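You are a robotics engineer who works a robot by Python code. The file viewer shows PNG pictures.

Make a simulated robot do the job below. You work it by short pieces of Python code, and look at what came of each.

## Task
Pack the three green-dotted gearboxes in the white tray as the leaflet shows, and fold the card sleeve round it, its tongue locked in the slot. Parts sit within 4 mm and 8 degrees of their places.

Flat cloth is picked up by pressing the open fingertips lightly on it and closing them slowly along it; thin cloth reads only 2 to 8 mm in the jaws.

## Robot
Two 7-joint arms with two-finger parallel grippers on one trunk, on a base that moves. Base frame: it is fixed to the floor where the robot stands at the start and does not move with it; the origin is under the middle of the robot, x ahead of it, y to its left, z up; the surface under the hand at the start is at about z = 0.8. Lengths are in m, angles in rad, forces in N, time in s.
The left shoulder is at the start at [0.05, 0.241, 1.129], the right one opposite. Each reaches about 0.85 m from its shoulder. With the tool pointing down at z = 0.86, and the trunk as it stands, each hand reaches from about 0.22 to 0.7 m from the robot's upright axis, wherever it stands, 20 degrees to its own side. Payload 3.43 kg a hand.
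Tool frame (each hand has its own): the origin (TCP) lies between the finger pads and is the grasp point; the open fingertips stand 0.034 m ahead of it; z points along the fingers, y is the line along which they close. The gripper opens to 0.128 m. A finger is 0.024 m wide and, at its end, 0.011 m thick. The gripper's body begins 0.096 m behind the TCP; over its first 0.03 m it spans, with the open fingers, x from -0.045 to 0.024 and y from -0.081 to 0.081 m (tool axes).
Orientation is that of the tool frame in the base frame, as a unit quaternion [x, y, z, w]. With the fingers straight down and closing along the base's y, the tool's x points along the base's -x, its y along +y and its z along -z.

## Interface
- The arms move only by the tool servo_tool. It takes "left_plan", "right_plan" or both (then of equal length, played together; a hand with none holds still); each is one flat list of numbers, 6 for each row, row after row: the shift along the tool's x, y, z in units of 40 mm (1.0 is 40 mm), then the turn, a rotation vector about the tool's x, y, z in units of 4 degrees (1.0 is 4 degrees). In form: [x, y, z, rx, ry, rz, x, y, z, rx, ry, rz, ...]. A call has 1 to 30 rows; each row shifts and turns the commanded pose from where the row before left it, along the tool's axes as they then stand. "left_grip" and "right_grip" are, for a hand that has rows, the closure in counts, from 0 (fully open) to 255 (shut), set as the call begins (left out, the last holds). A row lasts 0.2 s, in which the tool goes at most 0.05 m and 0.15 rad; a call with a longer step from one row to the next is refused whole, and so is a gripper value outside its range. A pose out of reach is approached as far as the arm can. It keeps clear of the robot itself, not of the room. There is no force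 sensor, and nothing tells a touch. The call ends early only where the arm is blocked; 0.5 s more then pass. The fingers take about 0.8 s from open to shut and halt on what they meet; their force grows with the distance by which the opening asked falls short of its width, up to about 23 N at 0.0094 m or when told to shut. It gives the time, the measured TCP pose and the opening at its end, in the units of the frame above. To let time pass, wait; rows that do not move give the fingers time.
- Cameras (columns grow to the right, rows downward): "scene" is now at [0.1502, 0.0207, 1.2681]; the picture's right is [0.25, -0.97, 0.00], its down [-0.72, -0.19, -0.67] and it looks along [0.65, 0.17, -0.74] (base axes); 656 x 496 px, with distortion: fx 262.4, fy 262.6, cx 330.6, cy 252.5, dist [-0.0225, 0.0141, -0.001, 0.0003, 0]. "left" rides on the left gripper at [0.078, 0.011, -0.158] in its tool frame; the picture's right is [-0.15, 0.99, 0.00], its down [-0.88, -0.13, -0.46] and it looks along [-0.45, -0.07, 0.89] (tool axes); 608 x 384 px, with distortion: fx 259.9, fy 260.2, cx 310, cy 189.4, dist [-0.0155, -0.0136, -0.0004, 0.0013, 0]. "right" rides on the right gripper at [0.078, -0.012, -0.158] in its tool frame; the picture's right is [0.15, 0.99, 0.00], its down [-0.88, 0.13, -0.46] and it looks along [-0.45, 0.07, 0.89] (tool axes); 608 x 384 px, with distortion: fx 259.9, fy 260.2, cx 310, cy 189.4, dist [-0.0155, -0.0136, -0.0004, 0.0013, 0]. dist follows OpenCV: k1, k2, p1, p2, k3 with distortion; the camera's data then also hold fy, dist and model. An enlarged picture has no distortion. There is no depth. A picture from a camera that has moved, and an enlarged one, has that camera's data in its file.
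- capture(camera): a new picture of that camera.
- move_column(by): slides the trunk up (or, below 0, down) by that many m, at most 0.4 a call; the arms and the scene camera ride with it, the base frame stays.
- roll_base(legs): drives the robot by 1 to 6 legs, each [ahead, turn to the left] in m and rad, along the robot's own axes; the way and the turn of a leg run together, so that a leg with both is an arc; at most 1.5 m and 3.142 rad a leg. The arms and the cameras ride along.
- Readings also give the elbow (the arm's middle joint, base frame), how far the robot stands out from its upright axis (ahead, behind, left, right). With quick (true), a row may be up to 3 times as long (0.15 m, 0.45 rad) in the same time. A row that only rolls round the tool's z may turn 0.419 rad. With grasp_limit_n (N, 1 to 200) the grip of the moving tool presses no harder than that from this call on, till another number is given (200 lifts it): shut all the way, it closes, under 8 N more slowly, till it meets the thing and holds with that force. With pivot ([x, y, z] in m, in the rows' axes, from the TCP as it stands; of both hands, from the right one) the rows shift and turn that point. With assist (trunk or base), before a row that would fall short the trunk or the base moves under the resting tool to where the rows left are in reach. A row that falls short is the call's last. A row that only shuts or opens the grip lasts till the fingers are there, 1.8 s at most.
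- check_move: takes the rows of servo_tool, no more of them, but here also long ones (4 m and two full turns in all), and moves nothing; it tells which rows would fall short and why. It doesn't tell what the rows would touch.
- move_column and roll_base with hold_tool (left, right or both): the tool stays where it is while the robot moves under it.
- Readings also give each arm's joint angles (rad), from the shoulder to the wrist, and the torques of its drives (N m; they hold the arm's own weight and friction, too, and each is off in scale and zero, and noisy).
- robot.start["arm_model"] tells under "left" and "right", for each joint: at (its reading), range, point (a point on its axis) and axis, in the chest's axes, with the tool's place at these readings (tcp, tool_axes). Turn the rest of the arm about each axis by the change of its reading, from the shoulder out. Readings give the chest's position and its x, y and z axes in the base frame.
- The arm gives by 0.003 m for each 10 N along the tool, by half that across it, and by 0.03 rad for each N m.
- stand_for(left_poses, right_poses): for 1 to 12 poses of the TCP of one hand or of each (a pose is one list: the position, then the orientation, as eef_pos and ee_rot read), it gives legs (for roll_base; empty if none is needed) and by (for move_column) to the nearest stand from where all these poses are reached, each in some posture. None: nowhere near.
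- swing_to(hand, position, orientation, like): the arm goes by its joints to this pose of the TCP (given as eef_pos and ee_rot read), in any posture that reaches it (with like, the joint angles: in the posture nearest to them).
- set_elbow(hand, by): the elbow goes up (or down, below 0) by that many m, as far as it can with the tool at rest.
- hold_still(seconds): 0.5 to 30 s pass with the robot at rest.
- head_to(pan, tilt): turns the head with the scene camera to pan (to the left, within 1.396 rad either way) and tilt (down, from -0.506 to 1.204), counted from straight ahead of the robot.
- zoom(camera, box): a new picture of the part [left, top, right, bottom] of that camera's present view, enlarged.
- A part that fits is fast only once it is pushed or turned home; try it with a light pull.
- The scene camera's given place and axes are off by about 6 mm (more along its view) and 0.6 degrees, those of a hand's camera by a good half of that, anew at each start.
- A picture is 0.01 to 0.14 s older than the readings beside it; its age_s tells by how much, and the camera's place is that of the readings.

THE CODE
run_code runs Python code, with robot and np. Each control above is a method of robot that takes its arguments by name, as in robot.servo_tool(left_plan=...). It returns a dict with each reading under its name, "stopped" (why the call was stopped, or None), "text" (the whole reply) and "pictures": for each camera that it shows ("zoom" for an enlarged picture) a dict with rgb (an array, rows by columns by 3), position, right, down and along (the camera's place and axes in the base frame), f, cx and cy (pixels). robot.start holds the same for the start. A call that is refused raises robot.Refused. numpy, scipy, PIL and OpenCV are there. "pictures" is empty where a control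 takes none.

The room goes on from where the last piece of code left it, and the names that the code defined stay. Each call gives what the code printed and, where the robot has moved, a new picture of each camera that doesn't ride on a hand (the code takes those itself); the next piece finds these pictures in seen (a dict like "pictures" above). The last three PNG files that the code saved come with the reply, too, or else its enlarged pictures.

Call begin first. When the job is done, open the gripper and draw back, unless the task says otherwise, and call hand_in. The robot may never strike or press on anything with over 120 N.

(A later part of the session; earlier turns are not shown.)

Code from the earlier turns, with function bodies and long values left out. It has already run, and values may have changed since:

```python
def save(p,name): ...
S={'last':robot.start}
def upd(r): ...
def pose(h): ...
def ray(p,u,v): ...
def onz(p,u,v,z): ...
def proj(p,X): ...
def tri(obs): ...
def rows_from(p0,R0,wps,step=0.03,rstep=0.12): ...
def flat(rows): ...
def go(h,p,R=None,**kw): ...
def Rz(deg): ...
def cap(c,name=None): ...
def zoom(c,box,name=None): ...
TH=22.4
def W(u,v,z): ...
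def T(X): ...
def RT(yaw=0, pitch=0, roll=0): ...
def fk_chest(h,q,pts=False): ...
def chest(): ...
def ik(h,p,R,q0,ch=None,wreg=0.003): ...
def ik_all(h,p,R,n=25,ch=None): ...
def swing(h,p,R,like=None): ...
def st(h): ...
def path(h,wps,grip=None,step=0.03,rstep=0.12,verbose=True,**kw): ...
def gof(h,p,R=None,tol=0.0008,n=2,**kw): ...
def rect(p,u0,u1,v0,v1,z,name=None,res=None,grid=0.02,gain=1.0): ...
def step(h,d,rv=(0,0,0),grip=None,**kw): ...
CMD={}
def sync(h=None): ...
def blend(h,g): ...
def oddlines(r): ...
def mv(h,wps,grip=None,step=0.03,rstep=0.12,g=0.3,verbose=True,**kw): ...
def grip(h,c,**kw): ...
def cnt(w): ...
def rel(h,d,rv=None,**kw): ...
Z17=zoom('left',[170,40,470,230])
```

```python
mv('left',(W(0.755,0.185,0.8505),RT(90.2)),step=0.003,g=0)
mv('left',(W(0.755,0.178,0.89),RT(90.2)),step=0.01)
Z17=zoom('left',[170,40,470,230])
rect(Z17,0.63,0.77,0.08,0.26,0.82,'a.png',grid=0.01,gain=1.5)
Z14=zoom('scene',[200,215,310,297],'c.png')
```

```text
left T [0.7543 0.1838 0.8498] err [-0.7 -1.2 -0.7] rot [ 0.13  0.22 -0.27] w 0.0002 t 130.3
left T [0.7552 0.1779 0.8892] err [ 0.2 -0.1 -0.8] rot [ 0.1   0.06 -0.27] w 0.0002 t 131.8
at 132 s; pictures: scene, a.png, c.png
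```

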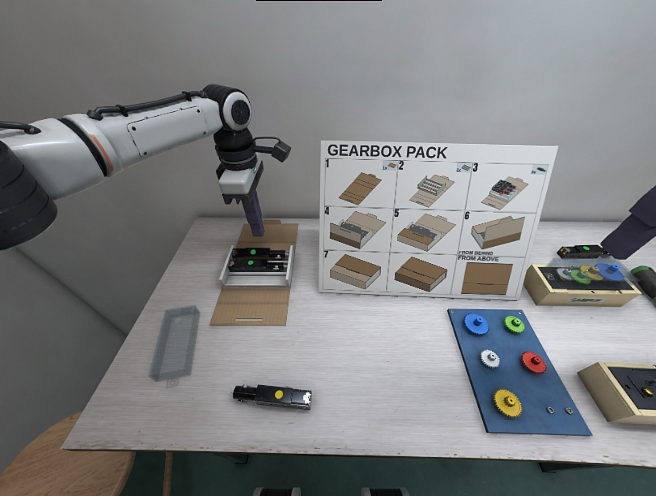

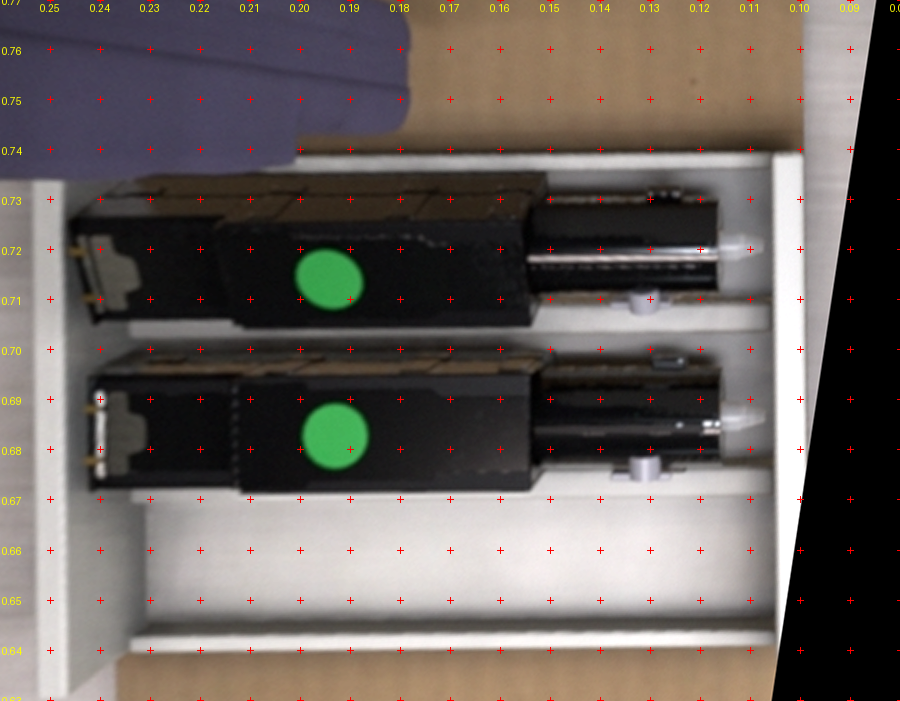

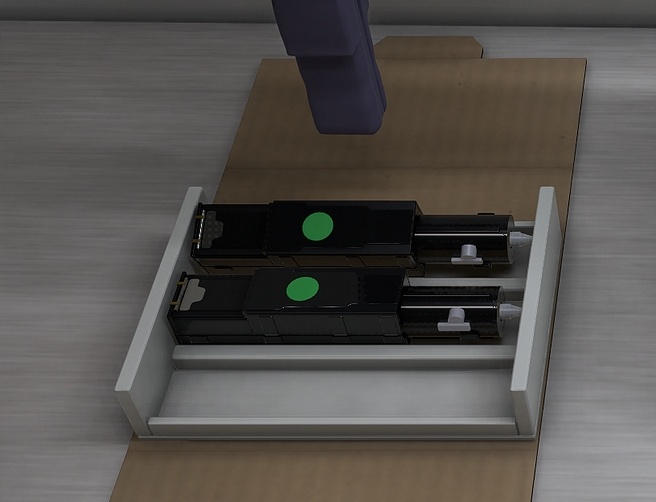

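```python
mv('left',(W(0.755,0.195,0.8505),RT(90.2)),step=0.008,g=0.2)
mv('left',(W(0.747,0.195,0.8505),RT(90.2)),step=0.003,g=0)
mv('left',(W(0.744,0.195,0.8505),RT(90.2)),step=0.001,g=0); print(S['last']['left_joint torques'])
mv('left',(W(0.753,0.195,0.8505),RT(90.2)),step=0.003,g=0)
mv('left',(W(0.755,0.178,0.89),RT(90.2)),step=0.01)
Z17=zoom('left',[170,40,470,230])
rect(Z17,0.63,0.77,0.08,0.26,0.82,'a.png',grid=0.01,gain=1.5)
Z14=zoom('scene',[200,215,310,297],'c.png')
```

```text
left T [0.7562 0.1947 0.8513] err [ 1.2 -0.3  0.8] rot [ 0.1   0.06 -0.27] w 0.0002 t 133.4
left T [0.7465 0.1959 0.851 ] err [-0.5  0.9  0.5] rot [ 0.    0.   -0.33] w 0.0002 t 134.3
left T [0.7439 0.1964 0.852 ] err [-0.1  1.4  1.5] rot [ 0.    0.   -0.33] w 0.0002 t 135.3
[16.41, 0.57, 4.8, -0.84, -0.04, 0.0, 0.01]
left T [0.7551 0.1961 0.8507] err [2.1 1.1 0.2] rot [-0.06  0.1  -0.43] w 0.0002 t 136.2
left T [0.7544 0.1785 0.8908] err [-0.6  0.5  0.8] rot [ 0.03  0.16 -0.33] w 0.0002 t 137.7
at 138 s; pictures: scene, a.png, c.png
```

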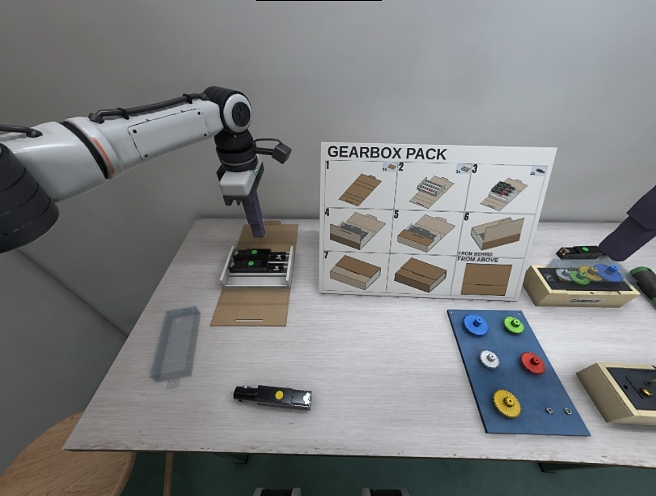

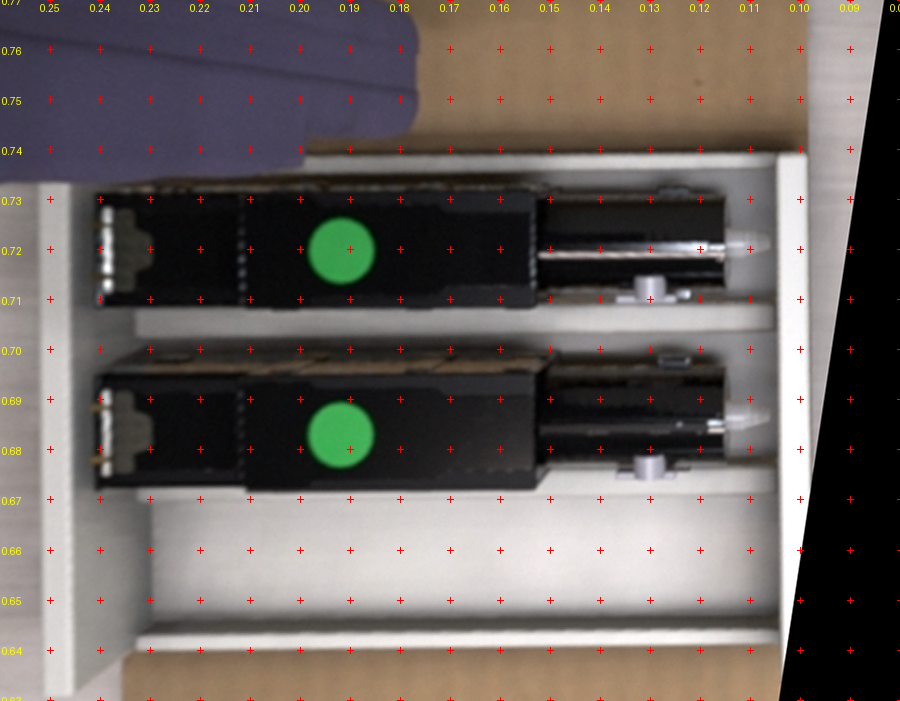

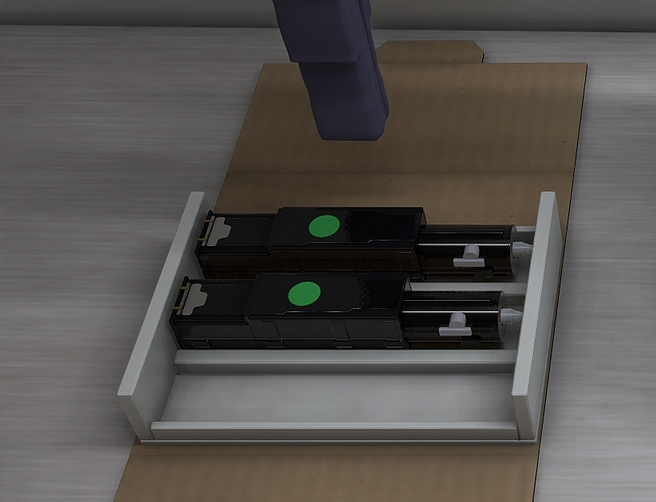

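```python
mv('left',(W(0.68,0.2,0.95),RT(60)))
mv('left',(W(0.52,0.25,1.02),RT(20))); st('left')
Z19=zoom('scene',[520,215,650,313],'a.png')
def chest_at(u,v,hd,z=1.129):
    return W(u,v,z),Rz(TH+hd).as_matrix()
for (u,v,hd) in [(0.02,-0.55,-90),(0.05,-0.45,-70),(0.08,-0.55,-45)]:
    print(u,v,hd)
    for o in ik_all('left',W(0.75,-0.61,0.86),RT(90),14,ch=chest_at(u,v,hd))[:4]: print('  ',o)
```

```text
left T [0.6784 0.2024 0.9499] err [-1.6  2.4 -0.1] rot [ 0.08 -0.58 -0.1 ] w 0.0002 t 139.2
left T [0.5193 0.2488 1.0214] err [-0.7 -1.2  1.4] rot [-0.   -0.11  0.05] w 0.0002 t 141.0
left T [0.5193 0.2488 1.0214] w 0.0002 q [1.873, 1.0, -1.51, 2.044, 1.862, -1.773, 1.415] tq [9.7, -0.94, 5.2, -1.8, 0.06, -0.1, 0.03]
0.02 -0.55 -90
   (np.float64(0.81), array([ 1.98,  0.89,  1.68,  1.41, -1.92, -1.2 ,  0.92]), array([0.22, 0.49, 0.07]))
   (np.float64(0.4), array([ 1.36,  0.85,  1.67,  1.41,  1.72,  1.61, -2.26]), array([ 0.24,  0.49, -0.04]))
   (np.float64(0.37), array([-0.01,  2.2 , -1.54,  1.41, -0.02,  0.78, -1.54]), array([0.05, 0.5 , 0.17]))
   (np.float64(0.37), array([ 0.57,  2.2 , -1.6 ,  1.41, -0.72,  0.91, -1.1 ]), array([-0.04,  0.5 ,  0.14]))
0.05 -0.45 -70
   (np.float64(0.6), array([-0.55,  1.85,  0.15,  1.37, -1.24,  1.22, -0.51]), array([0.11, 0.54, 0.06]))
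   (np.float64(0.55), array([ 1.7 ,  1.48, -1.82,  1.37, -1.54,  1.45, -0.47]), array([0.1 , 0.55, 0.  ]))
   (np.float64(0.54), array([ 1.89,  0.24,  2.03,  1.37, -2.02, -1.14,  1.36]), array([0.33, 0.33, 0.08]))
   (np.float64(0.54), array([ 1.57,  0.15,  1.68,  1.37,  1.55,  1.47, -1.87]), array([ 0.35,  0.31, -0.  ]))
0.08 -0.55 -45
   (np.float64(0.57), array([ 1.77,  1.01, -1.99,  1.33, -1.4 ,  1.36, -0.5 ]), array([0.23, 0.49, 0.03]))
   (np.float64(0.38), array([ 1.26,  1.02, -1.21,  1.33, -1.75,  1.63, -0.51]), array([ 0.22,  0.5 , -0.05]))
   (np.float64(0.36), array([ 1.62,  1.03, -1.76,  1.33,  1.63, -1.44,  2.65]), array([0.23, 0.5 , 0.01]))
   (np.float64(0.19), array([ 1.23, -0.21,  1.15,  1.33,  1.99,  1.81, -1.78]), array([ 0.34,  0.19, -0.1 ]))
at 141 s; pictures: scene, a.png
```

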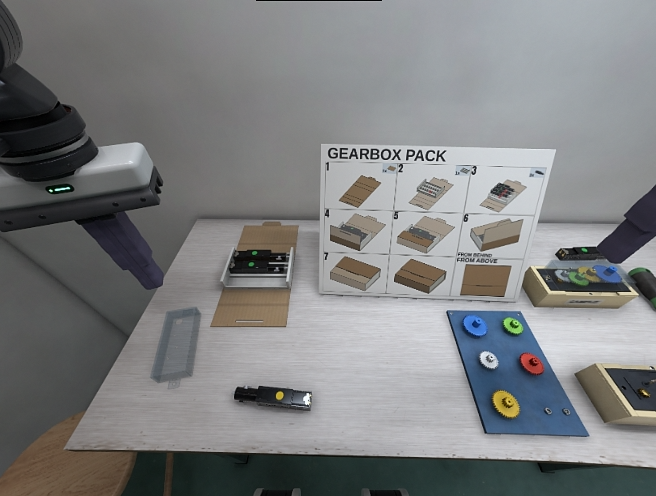

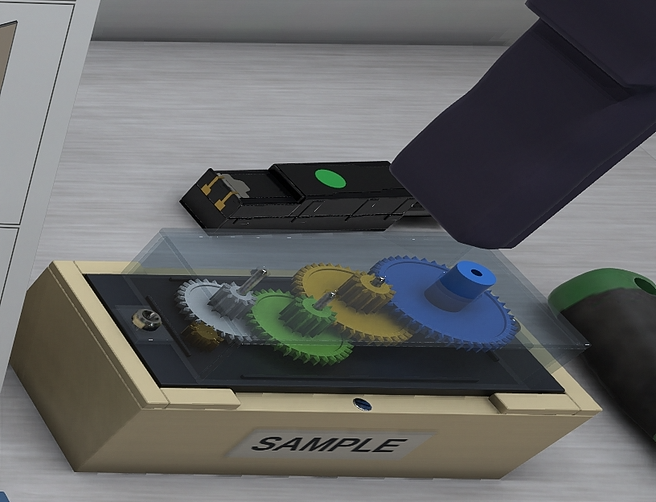

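```python
print(T(onz(Z19,330,178,0.828)),T(onz(Z19,195,178,0.824)))
def base():
    x,y,h=S['last']['robot x, y, heading']; t=T([x,y,0]); return t[0],t[1],np.degrees(h)-TH
def roll(legs,**kw):
    r=upd(robot.roll_base(legs=[[float(a),float(np.radians(b))] for a,b in legs],**kw)); sync(); print('base',np.round(base(),3),oddlines(r)); return r
roll([[-0.09,0]])
roll([[0,-90-base()[2]]])
roll([[0.52,0]])
roll([[0,-45-base()[2]]])
upd(robot.head_to(pan=0.55,tilt=0.75))
```

```text
[ 0.7471 -0.6045  0.828 ] [ 0.7503 -0.5455  0.824 ]
base [ 0.048 -0.     1.091] []
base [  0.049   0.    -92.301] []
base [  0.029  -0.528 -92.301] []
base [  0.03   -0.531 -45.605] []
at 153 s; pictures: scene
```

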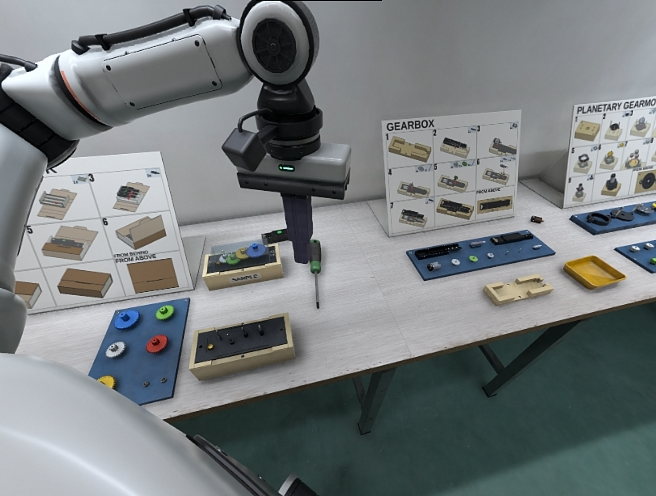

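```python
print(T(pose('left')[0]))
mv('left',(W(0.56,-0.62,1.02),RT(40)),grip=cnt(0.06))
mv('left',(W(0.70,-0.62,0.99),RT(88)),g=0.5); st('left'); print(T(S['last']['left_elbow']))
mv('left',(W(0.748,-0.615,0.925),RT(88)),g=0.5); st('left'); print(T(S['last']['left_elbow']))
Z20=zoom('left',[150,30,490,245],'c.png')
rect(Z20,0.66,0.80,-0.72,-0.52,0.824,'a.png',grid=0.01,gain=1.4)
```

```text
[ 0.468  -0.6283  1.0195]
left T [ 0.5603 -0.6195  1.0177] err [ 0.3  0.5 -2.3] rot [0.08 0.24 0.12] w 0.06 t 155.9
left T [ 0.6984 -0.6191  0.9901] err [-1.6  0.9  0.1] rot [-0.22  0.13 -0.2 ] w 0.06 t 157.6
left T [ 0.6984 -0.6191  0.9901] w 0.06 q [1.81, 0.929, -1.663, 1.21, 1.674, -1.714, 2.608] tq [12.79, -1.67, 5.61, -0.21, -0.1, 0.06, -0.01]
[ 0.5414 -0.3713  1.1811]
left T [ 0.7516 -0.6145  0.9263] err [3.6 0.5 1.3] rot [-0.09  0.35  0.22] w 0.06 t 158.7
left T [ 0.7516 -0.6145  0.9263] w 0.06 q [1.669, 0.848, -1.665, 0.937, 1.639, -1.593, 2.417] tq [14.84, -0.11, 4.87, -0.49, -0.1, 0.11, 0.06]
[ 0.5429 -0.3932  1.1567]
at 159 s; pictures: scene, c.png, a.png
```

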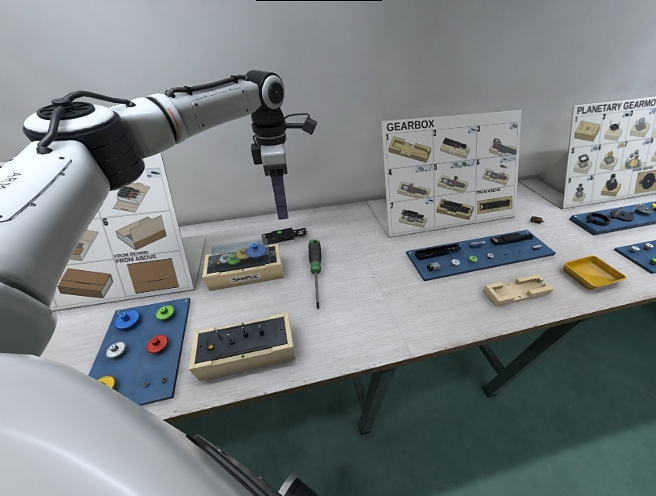

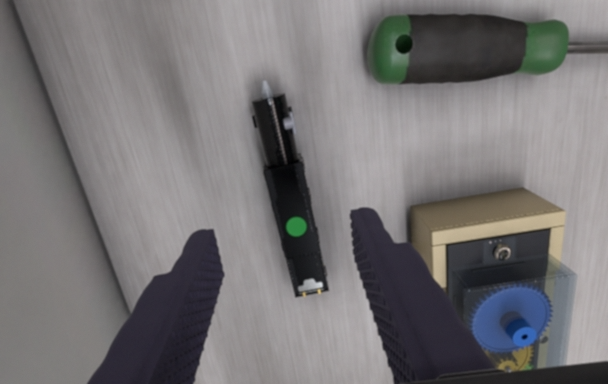

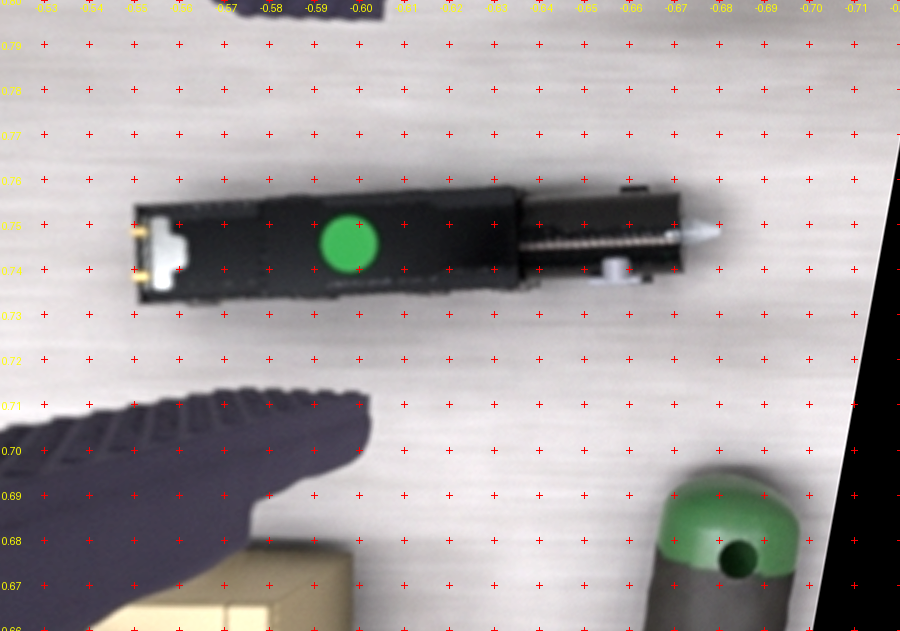

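```python
mv('left',(W(0.7462,-0.6115,0.88),RT(92.4)),grip=cnt(0.042),g=0.4)
mv('left',(W(0.7462,-0.6115,0.851),RT(92.4)),step=0.01)
grip('left',255,grasp_limit_n=18)
Z16=zoom('left',[170,40,470,230],'c.png')
mv('left',(W(0.7462,-0.6115,0.95),RT(92.4)),step=0.015)
mv('left',(W(0.66,-0.62,1.0),RT(80)))
mv('left',(W(0.50,-0.62,1.02),RT(0))); st('left')
```

```text
left T [ 0.7478 -0.612   0.8816] err [ 1.6 -0.5  1.6] rot [-0.15 -0.39 -0.05] w 0.0419 t 159.6
left T [ 0.7461 -0.6133  0.8477] err [-0.1 -1.8 -3.3] rot [-0.15 -0.39 -0.05] w 0.0419 t 160.7
grip left 0.0224 [ 0.7467 -0.6132  0.8478]
left T [ 0.7439 -0.6111  0.9496] err [-2.3  0.4 -0.4] rot [ 0.35  0.1  -0.15] w 0.0224 t 163.8
left T [ 0.6582 -0.6225  0.9999] err [-1.8 -2.5 -0.1] rot [ 0.06 -0.1   0.1 ] w 0.0224 t 165.7
left T [ 0.5028 -0.6202  1.0205] err [ 2.8 -0.2  0.5] rot [0.02 0.11 0.09] w 0.0224 t 168.6
left T [ 0.5028 -0.6202  1.0205] w 0.0224 q [1.73, 1.037, -1.36, 1.97, 1.791, -1.857, 1.766] tq [9.86, -0.92, 5.69, -1.64, 0.07, -0.04, 0.02]
at 169 s; pictures: scene, c.png
```

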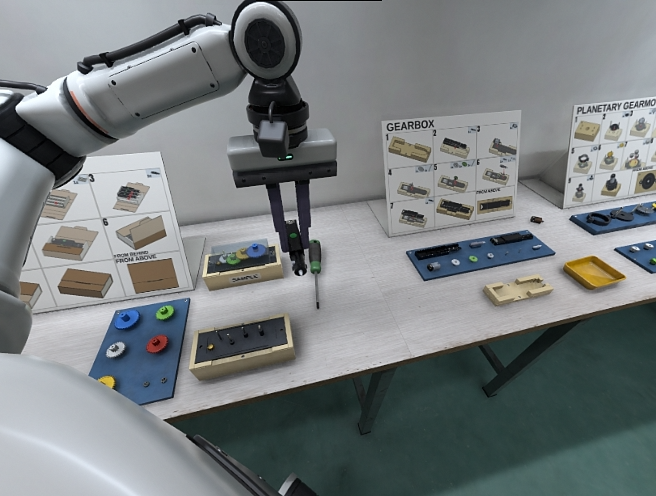

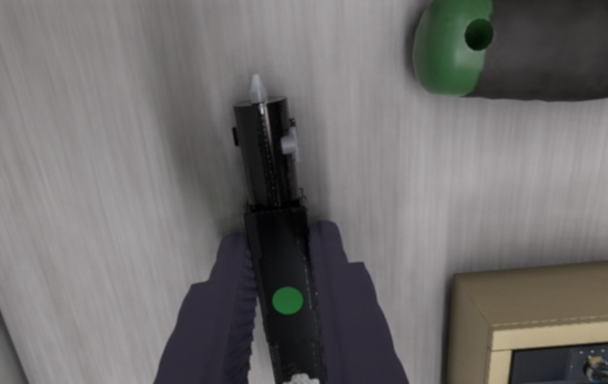

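```python
roll([[0,-90-base()[2]+1.0]])
b=base(); roll([[b[1]/np.cos(np.radians(b[2]+90)),0]])
roll([[0,-base()[2]-2]])
b=base(); roll([[0.14-b[0],0]])
upd(robot.head_to(pan=0.0,tilt=0.8)); st('left'); st('right')
```

```text
base [  0.031  -0.529 -89.264] []
base [  0.024  -0.009 -89.493] []
base [ 0.021 -0.009 -5.842] []
base [ 0.135 -0.018 -5.956] []
left T [0.5628 0.2116 1.0194] w 0.0224 q [1.73, 1.035, -1.36, 1.976, 1.785, -1.859, 1.775] tq [10.23, -0.63, 5.77, -1.26, -0.04, -0.01, -0.02]
right T [ 0.4527 -0.418   1.1049] w 0.1277 q [2.613, 1.22, -2.108, 1.906, -1.108, 1.894, -2.459] tq [7.1, -6.43, 5.94, -3.53, 0.05, -0.08, -0.04]
at 181 s; pictures: scene
```

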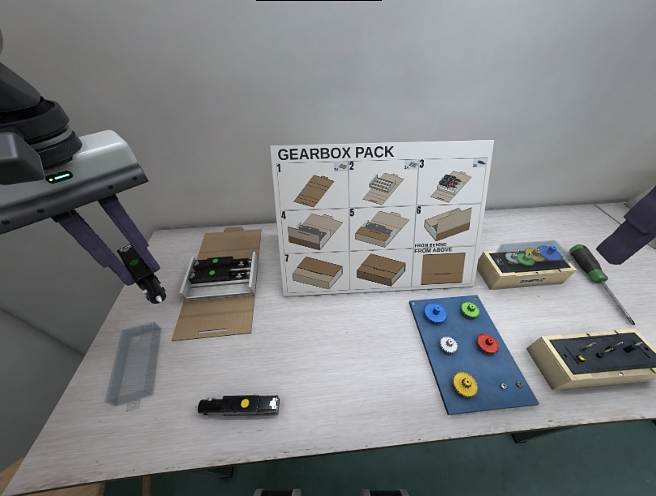

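```python
roll([[0,6]])
mv('left',(W(0.60,0.19,0.93),RT(90.2)),rstep=0.14,g=0.4)
mv('left',(W(0.654,0.1745,0.90),RT(90.2)),g=0.4)
mv('left',(W(0.654,0.1745,0.887),RT(90.2)),step=0.01,g=0.3); st('left')
Z17=zoom('left',[170,40,470,230],'c.png')
rect(Z17,0.62,0.75,0.08,0.26,0.835,'a.png',grid=0.01,gain=1.3)
```

```text
base [ 0.137 -0.017  0.232] []
left T [0.5981 0.1897 0.9284] err [-1.9 -0.3 -1.6] rot [-0.25 -0.03 -0.17] w 0.0224 t 184.3
left T [0.6577 0.1753 0.8968] err [ 3.7  0.8 -3.2] rot [-0.32  0.06 -0.17] w 0.0224 t 185.4
left T [0.6544 0.1749 0.8873] err [0.4 0.4 0.3] rot [-0.25 -0.03 -0.17] w 0.0224 t 186.2
left T [0.6544 0.1749 0.8873] w 0.0224 q [1.494, 0.637, -1.497, 1.517, 1.508, -1.592, 2.443] tq [14.62, 0.81, 6.38, 0.24, 0.04, -0.07, 0.02]
at 186 s; pictures: scene, c.png, a.png
```

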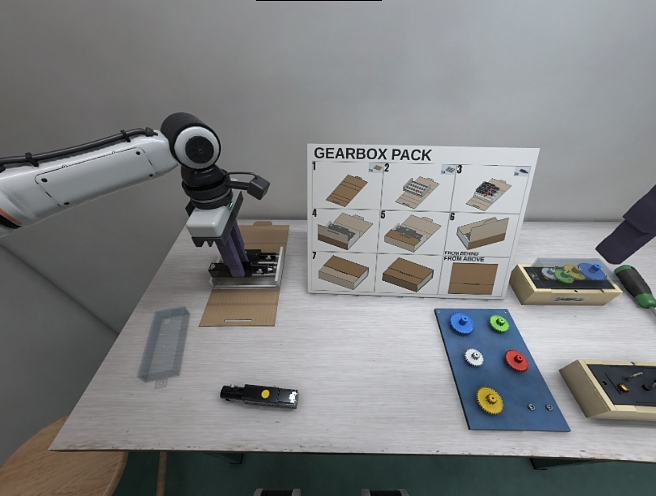

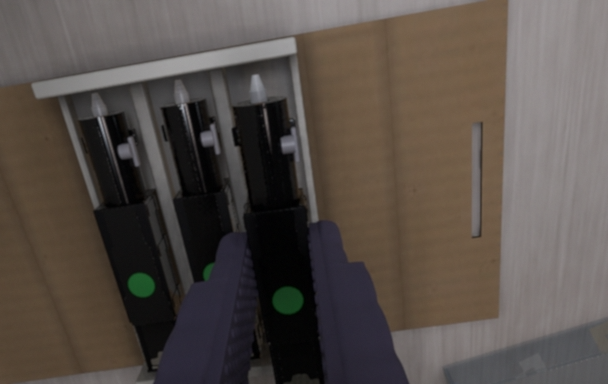

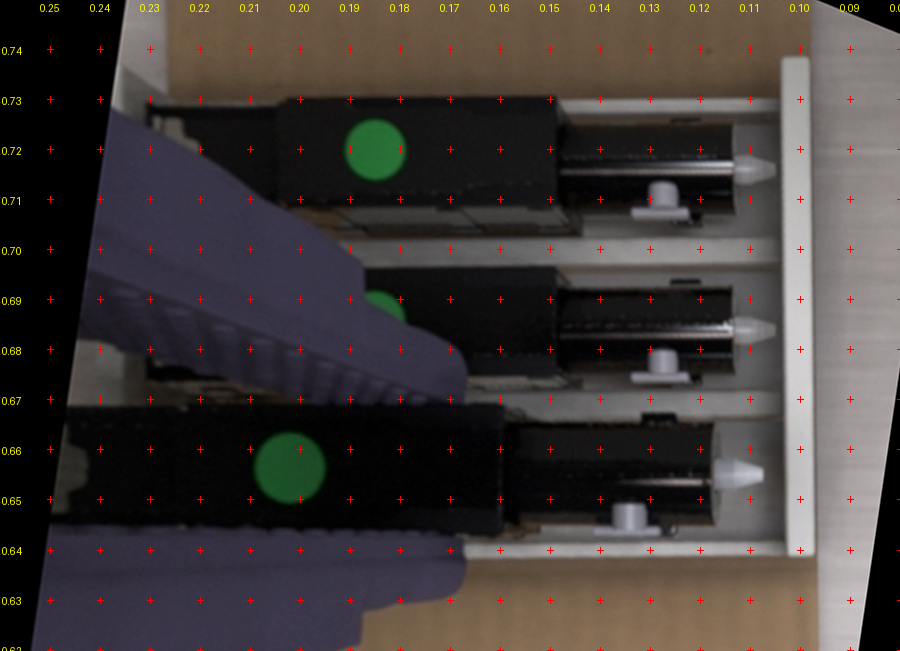

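```python
print(T(CMD['left'][0]))
rel('left',(-0.002,-0.0017,-0.003),step=0.003)
rel('left',(0,0,-0.0205),step=0.003); print(S['last']['left_joint torques'])
Z17=zoom('left',[170,40,470,230])
rect(Z17,0.62,0.72,0.08,0.26,0.83,'a.png',grid=0.01,gain=1.5)
rel('left',(0.0027,0,0),step=0.001); print(S['last']['left_joint torques'])
Z17=zoom('left',[170,40,470,230])
rect(Z17,0.62,0.72,0.08,0.26,0.8125,'b.png',grid=0.01,gain=1.5)
```

```text
[0.6541 0.1746 0.8871]
left T [0.6526 0.1728 0.8837] err [ 0.4 -0.2 -0.4] rot [-0.18 -0.02 -0.12] w 0.0224 t 186.9
left T [0.6519 0.1728 0.8644] err [-0.2 -0.1  0.8] rot [-0.18 -0.02 -0.12] w 0.0224 t 188.8
[14.51, 1.01, 6.25, 0.93, -0.04, -0.02, 0.06]
left T [0.6549 0.1741 0.8653] err [0.  1.2 1.7] rot [-0.24  0.07 -0.12] w 0.0224 t 189.7
[14.45, 0.01, 6.33, 0.16, -0.02, 0.01, 0.0]
at 190 s; pictures: scene, a.png, b.png
```

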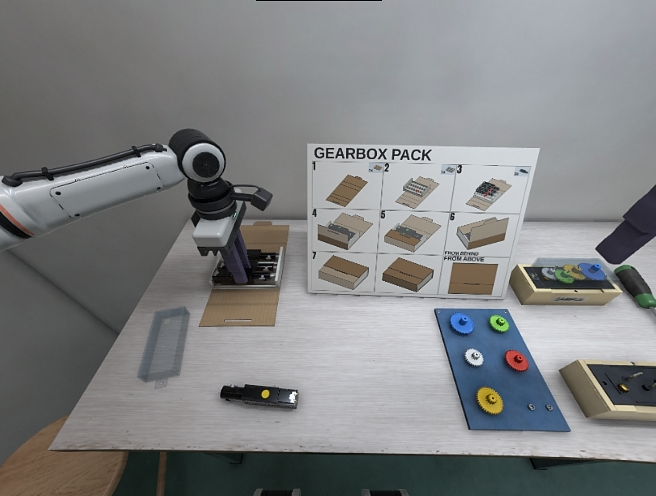

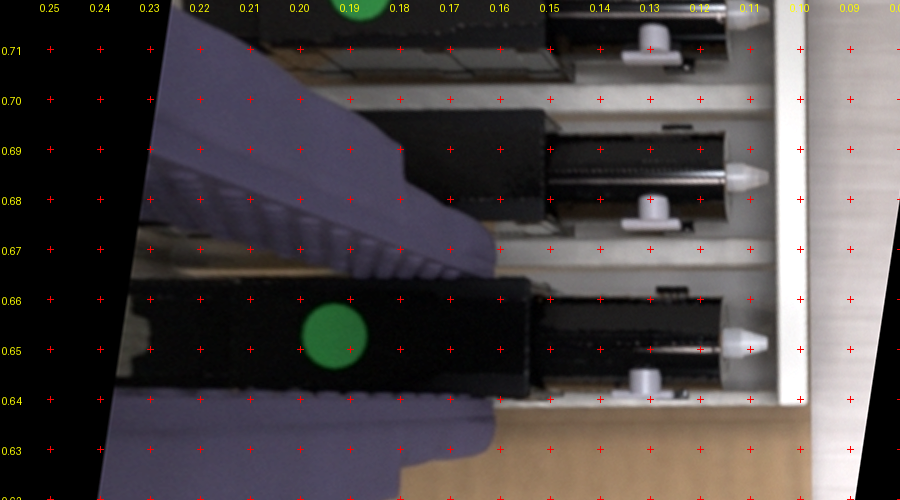

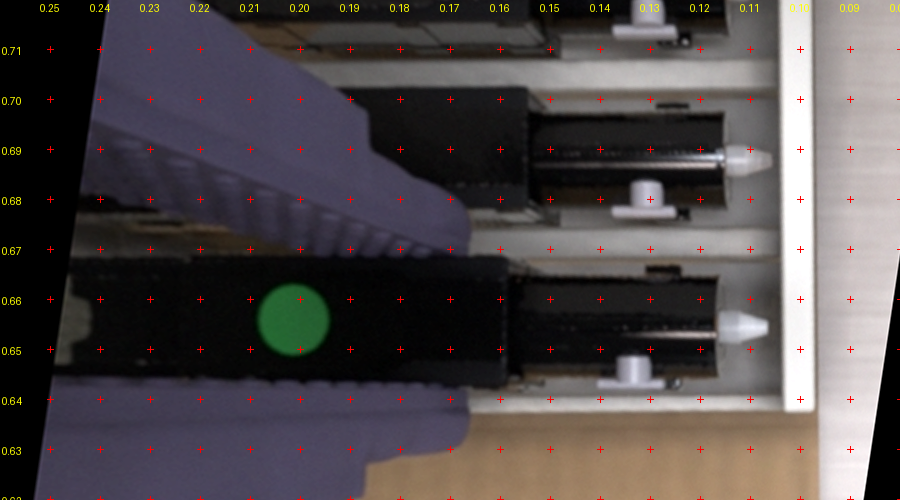

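```python
for i in range(4):
    r=rel('left',(0,0,-0.003),step=0.0015); print(r['left_joint torques'])
    if pose('left')[0][2]-CMD['left'][0][2]>0.0035: break
Z17=zoom('left',[170,40,470,230])
rect(Z17,0.62,0.72,0.08,0.26,0.83,'a.png',grid=0.01,gain=1.5)
```

```text
left T [0.6551 0.1736 0.865 ] err [0.2 0.6 4.4] rot [ 0.08 -0.4   0.04] w 0.0224 t 190.4
[11.22, -0.68, 4.22, 0.52, 0.1, 0.48, 0.06]
at 190 s; pictures: scene, a.png
```

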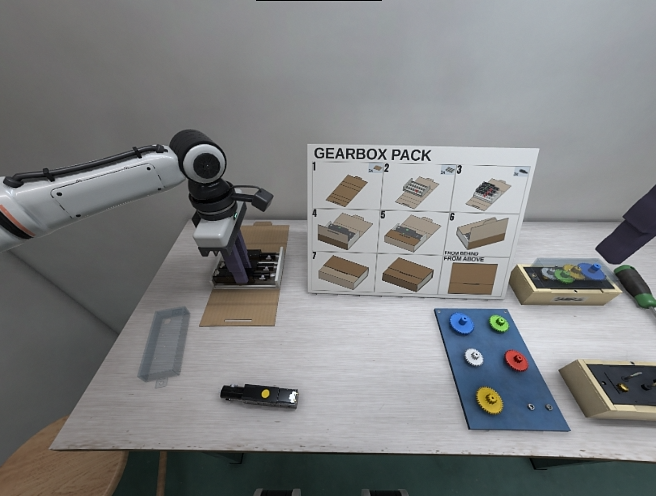

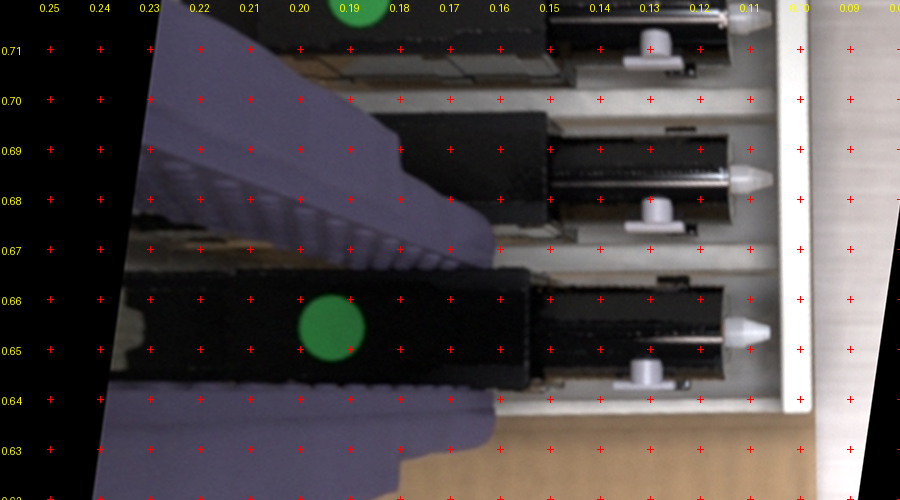

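```python
rel('left',(0,0,0.006),step=0.003)
rel('left',(-0.003,0,0),step=0.003)
for i in range(4):
    r=rel('left',(0,0,-0.002),step=0.002); print(r['left_joint torques'])
    if r['left_joint torques'][0]<13.2: break
print(T(CMD['left'][0]))
Z17=zoom('left',[170,40,470,230])
rect(Z17,0.62,0.72,0.08,0.26,0.83,'a.png',grid=0.01,gain=1.5)
```

```text
left T [0.6542 0.1725 0.8658] err [-0.6 -0.4 -0.8] rot [-0.08  0.04  0.04] w 0.0224 t 191.0
left T [0.6523 0.1742 0.8679] err [0.5 1.2 1.3] rot [-0.02 -0.05  0.04] w 0.0224 t 191.5
left T [0.6506 0.1729 0.8664] err [-1.2  0.   1.8] rot [-0.02 -0.05  0.04] w 0.0224 t 192.7
[14.36, 1.0, 6.16, 0.36, 0.0, 0.04, 0.02]
left T [0.6512 0.1732 0.8633] err [-0.6  0.3  0.7] rot [-0.08  0.04  0.13] w 0.0224 t 193.2
[14.29, 0.13, 6.27, 0.25, -0.08, 0.02, 0.02]
left T [0.6511 0.1725 0.8632] err [-0.8 -0.4  2.6] rot [0.08 0.01 0.04] w 0.0224 t 193.7
[14.16, -0.13, 5.98, 0.06, -0.12, 0.04, 0.05]
left T [0.6502 0.1729 0.8609] err [-1.6 -0.1  2.3] rot [0.43 0.11 0.04] w 0.0224 t 194.3
[13.18, 0.24, 4.87, -0.13, -0.04, 0.08, 0.05]
[0.6518 0.1729 0.8586]
at 194 s; pictures: scene, a.png
```

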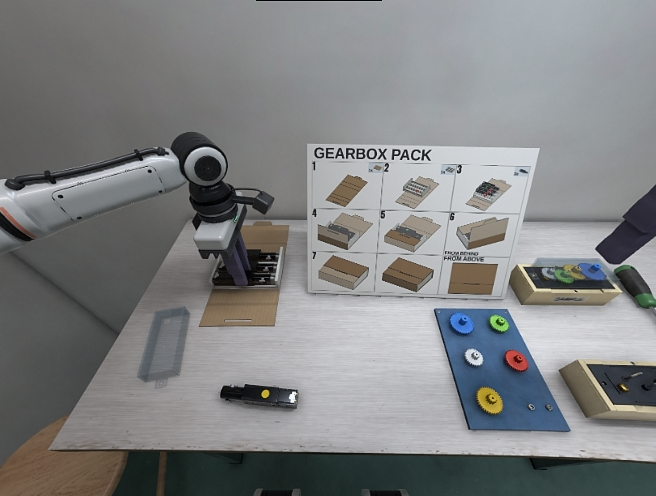

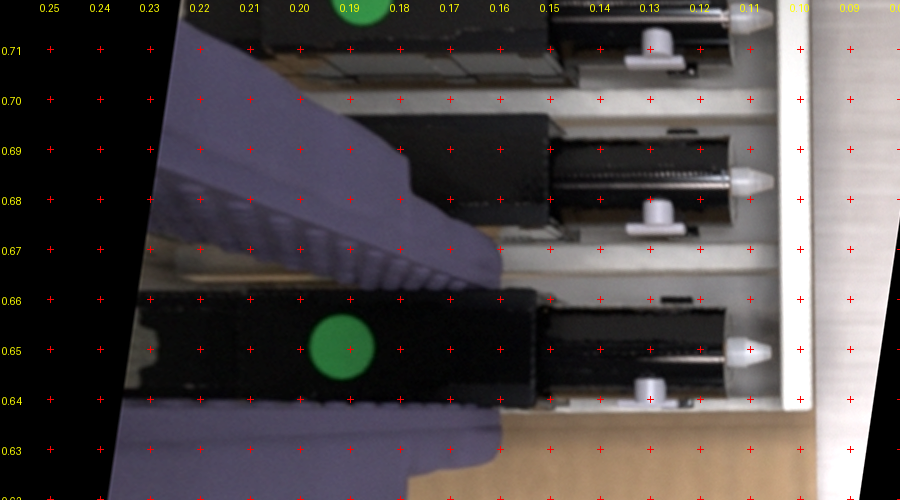

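```python
rel('left',(0,0,0.0012),step=0.003)
r=rel('left',(0.0035,0,0),step=0.0007); print(r['left_joint torques'])
Z17=zoom('left',[170,40,470,230])
rect(Z17,0.62,0.72,0.08,0.26,0.83,'a.png',grid=0.01,gain=1.5)
for i in range(5):
    r=rel('left',(0,0,-0.002),step=0.002); print(r['left_joint torques'])
    if r['left_joint torques'][0]<12.8: break
Z17=zoom('left',[170,40,470,230])
rect(Z17,0.62,0.72,0.08,0.26,0.83,'b.png',grid=0.01,gain=1.5)
```

```text
left T [0.6502 0.1729 0.8609] err [-1.6 -0.1  1.1] rot [0.43 0.11 0.04] w 0.0224 t 194.6
left T [0.6547 0.1725 0.8598] err [-0.6 -0.4  0. ] rot [0.01 0.1  0.04] w 0.0224 t 195.8
[14.16, 0.76, 6.45, 0.66, -0.05, 0.02, -0.03]
left T [0.6546 0.1735 0.859 ] err [-0.7  0.6  1.2] rot [0.01 0.1  0.04] w 0.0224 t 196.4
[14.43, 0.89, 6.17, 0.59, -0.08, -0.01, 0.02]
left T [0.6524 0.1741 0.8563] err [-2.9  1.2  0.5] rot [0.01 0.1  0.04] w 0.0224 t 196.9
[14.3, 0.05, 6.12, 0.17, -0.01, -0.03, -0.03]
left T [0.654  0.172  0.8547] err [-1.4 -1.   0.9] rot [0.11 0.17 0.04] w 0.0224 t 197.4
[14.57, 0.44, 6.13, 0.63, -0.12, 0.03, 0.06]
left T [0.654  0.1717 0.8543] err [-1.3 -1.2  2.5] rot [ 0.3  -0.12  0.04] w 0.0224 t 197.9
[13.11, 0.34, 4.83, -0.09, -0.14, 0.14, -0.03]
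left T [0.6539 0.173  0.8529] err [-1.5  0.1  3.1] rot [0.49 0.01 0.04] w 0.0224 t 198.3
[11.62, 0.35, 4.83, -0.33, -0.14, 0.31, 0.02]
at 198 s; pictures: scene, a.png, b.png
```

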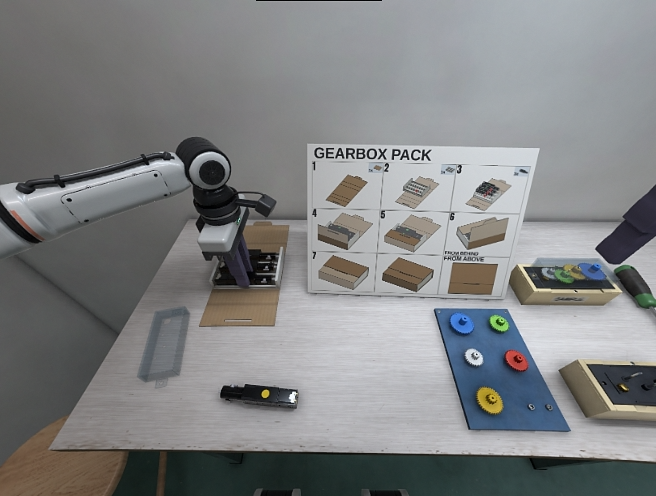

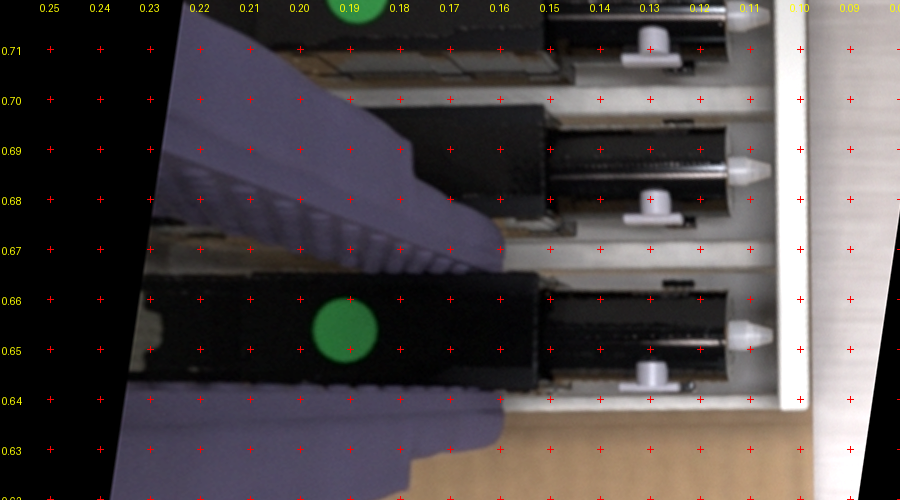

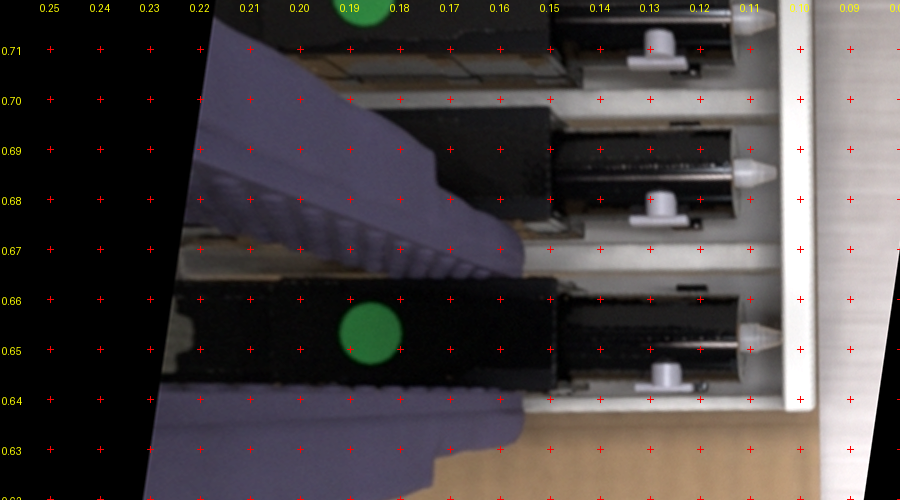

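```python
rel('left',(-0.001,0,0.0025),step=0.003)
grip('left',cnt(0.0258))
rel('left',(0,0,0.02),step=0.003)
rel('left',(0,0,0.04),step=0.015,grip=0)
mv('left',(W(0.687,0.175,0.91),RT(90.2)))
Z17=zoom('left',[170,30,470,220])
rect(Z17,0.60,0.78,0.08,0.26,0.83,'a.png',grid=0.01,gain=1.5)
mv('left',(W(0.60,0.22,0.95),RT(20)))
Z14=zoom('scene',[190,225,300,307],'c.png')
```

```text
left T [0.6527 0.1734 0.855 ] err [-1.6  0.4  2.7] rot [ 0.24 -0.02 -0.12] w 0.0224 t 198.9
grip left 0.0251 [0.6535 0.1719 0.8533]
left T [0.6545 0.1724 0.8744] err [ 0.2 -0.5  2.1] rot [ 0.3  -0.12 -0.12] w 0.0328 t 202.1
left T [0.6529 0.174  0.9145] err [-1.4  1.1  2.2] rot [ 0.2  -0.18 -0.12] w 0.1276 t 203.5
left T [0.684  0.1758 0.913 ] err [-3.   0.8  3. ] rot [ 0.25  0.03 -0.17] w 0.1276 t 204.4
left T [0.5985 0.2198 0.9495] err [-1.5 -0.2 -0.5] rot [ 0.11 -0.    0.05] w 0.1276 t 207.2
at 207 s; pictures: scene, a.png, c.png
```

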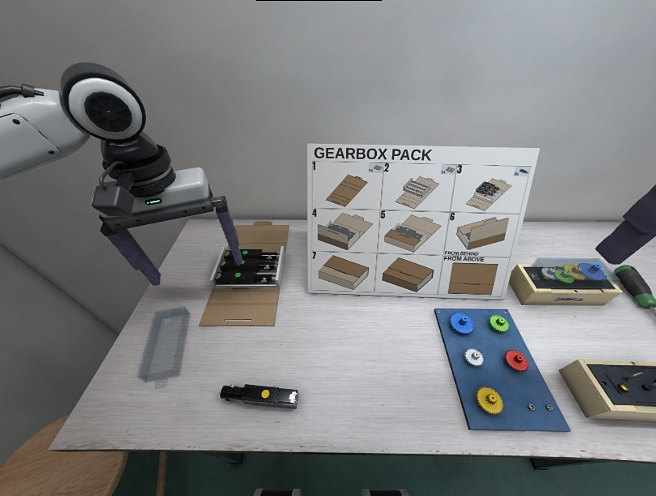

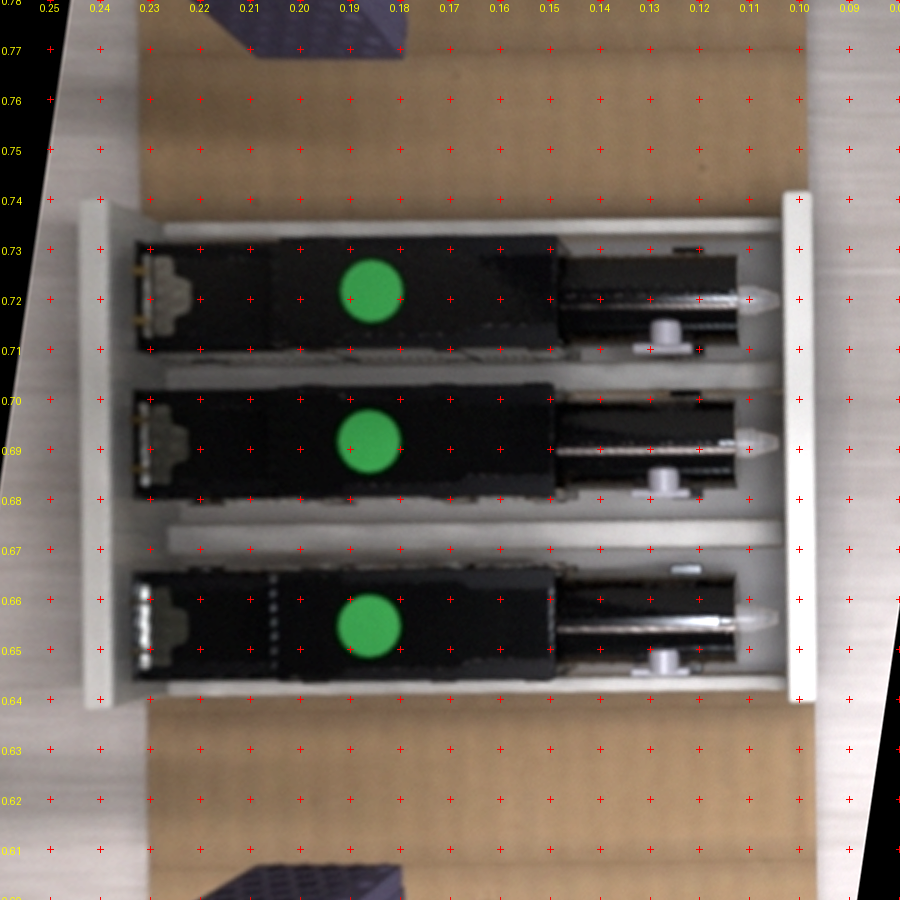

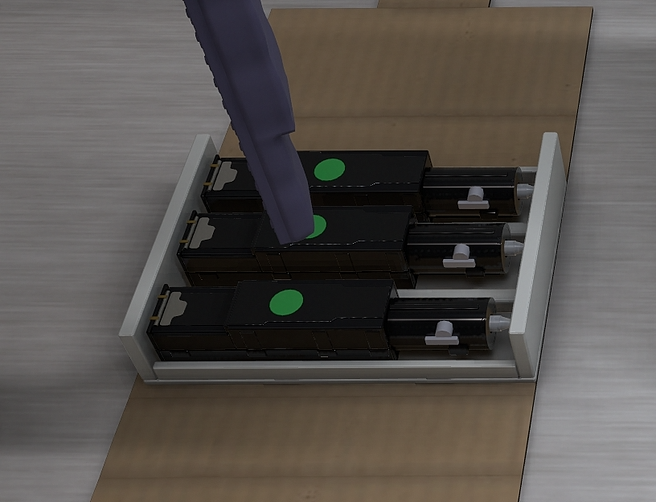

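```python
mv('left',(W(0.50,0.16,0.93),RT(-60)),grip=cnt(0.06))
mv('left',(W(0.42,0.10,0.895),RT(-92)),g=0.5); st('left')
Z21=zoom('left',[130,30,490,257],'c.png')
rect(Z21,0.33,0.47,0.01,0.20,0.824,'a.png',grid=0.01,gain=1.3)
```

```text
left T [0.5001 0.1592 0.9298] err [ 0.1 -0.8 -0.2] rot [ 0.12 -0.56 -0.1 ] w 0.0599 t 210.0
left T [0.4214 0.0998 0.8966] err [ 1.4 -0.2  1.6] rot [0.1  0.06 0.22] w 0.0599 t 211.4
left T [0.4214 0.0998 0.8966] w 0.0599 q [1.384, 0.653, -1.396, 2.375, 1.511, -1.721, 0.098] tq [9.93, 0.0, 5.16, 0.5, 0.05, -0.01, 0.04]
at 211 s; pictures: scene, c.png, a.png
```

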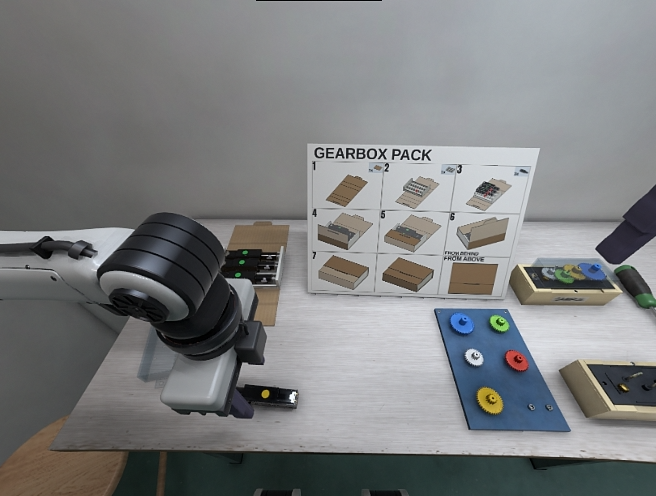

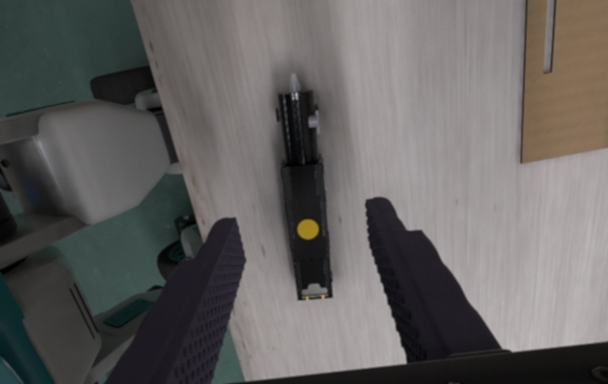

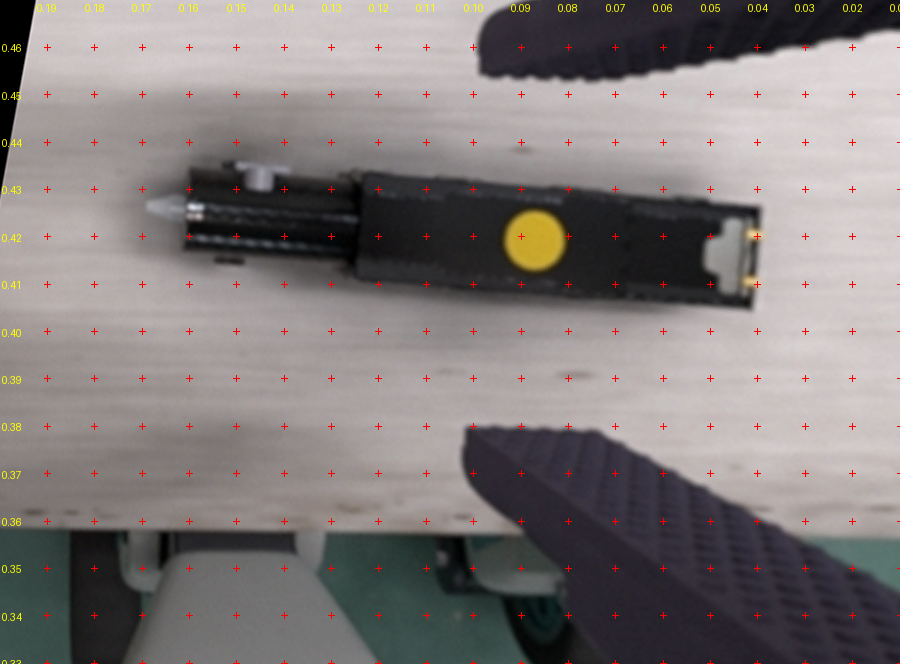

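```python
YEL=(0.4207,0.1007,-94.8)
mv('left',(W(0.4207,0.1007,0.875),RT(-94.8)),grip=cnt(0.045),g=0.4)
mv('left',(W(0.4207,0.1007,0.846),RT(-94.8)),step=0.01)
grip('left',255,grasp_limit_n=18); zy=pose('left')[0][2]
mv('left',(W(0.4207,0.1007,0.92),RT(-94.8)),step=0.015)
mv('left',[(W(0.55,0.25,0.92),RT(-40)),(W(0.72,0.335,0.90),RT(0))],g=0.5)
mv('left',(W(0.72,0.335,zy+0.004),RT(0)),step=0.012)
for i in range(4):
    r=rel('left',(0,0,-0.002)); print(r['left_joint torques'])
    if pose('left')[0][2]<zy+0.0008: break
grip('left',cnt(0.027)); grip('left',cnt(0.05))
mv('left',(W(0.72,0.335,0.91),RT(0)),step=0.015)
cap('left','a.png');
```

```text
left T [0.4196 0.1014 0.8768] err [-1.1  0.7  1.8] rot [ 0.1   0.06 -0.19] w 0.0449 t 212.2
left T [0.4199 0.0993 0.8484] err [-0.8 -1.4  2.4] rot [ 0.14  0.22 -0.1 ] w 0.0449 t 213.1
grip left 0.022 [0.42   0.0994 0.8485]
left T [0.4206 0.102  0.9195] err [-0.1  1.3 -0.5] rot [0.   0.   0.13] w 0.022 t 215.9
left T [0.718  0.3376 0.8998] err [-2.   2.6 -0.2] rot [ 0.18 -0.27  0.33] w 0.022 t 219.4
left T [0.7198 0.3333 0.8508] err [-0.2 -1.7 -1.7] rot [-0.02 -0.11  0.2 ] w 0.022 t 220.5
left T [0.72   0.3347 0.8501] err [0.  0.2 0.1] rot [ 0.07 -0.21  0.14] w 0.022 t 220.9
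[15.18, 1.99, 5.62, 1.28, -0.04, 0.01, -0.04]
left T [0.7212 0.3342 0.8471] err [ 1.2 -0.3 -0.9] rot [0.01 0.03 0.14] w 0.022 t 221.4
[15.25, 1.07, 5.2, 1.06, -0.07, 0.01, 0.01]
grip left 0.0271 [0.7212 0.3341 0.8471]
grip left 0.05 [0.7212 0.3341 0.8471]
left T [0.7203 0.3338 0.9098] err [ 0.3 -1.2 -0.2] rot [ 0.07 -0.25  0.2 ] w 0.05 t 224.4
at 224 s; pictures: scene, a.png
```

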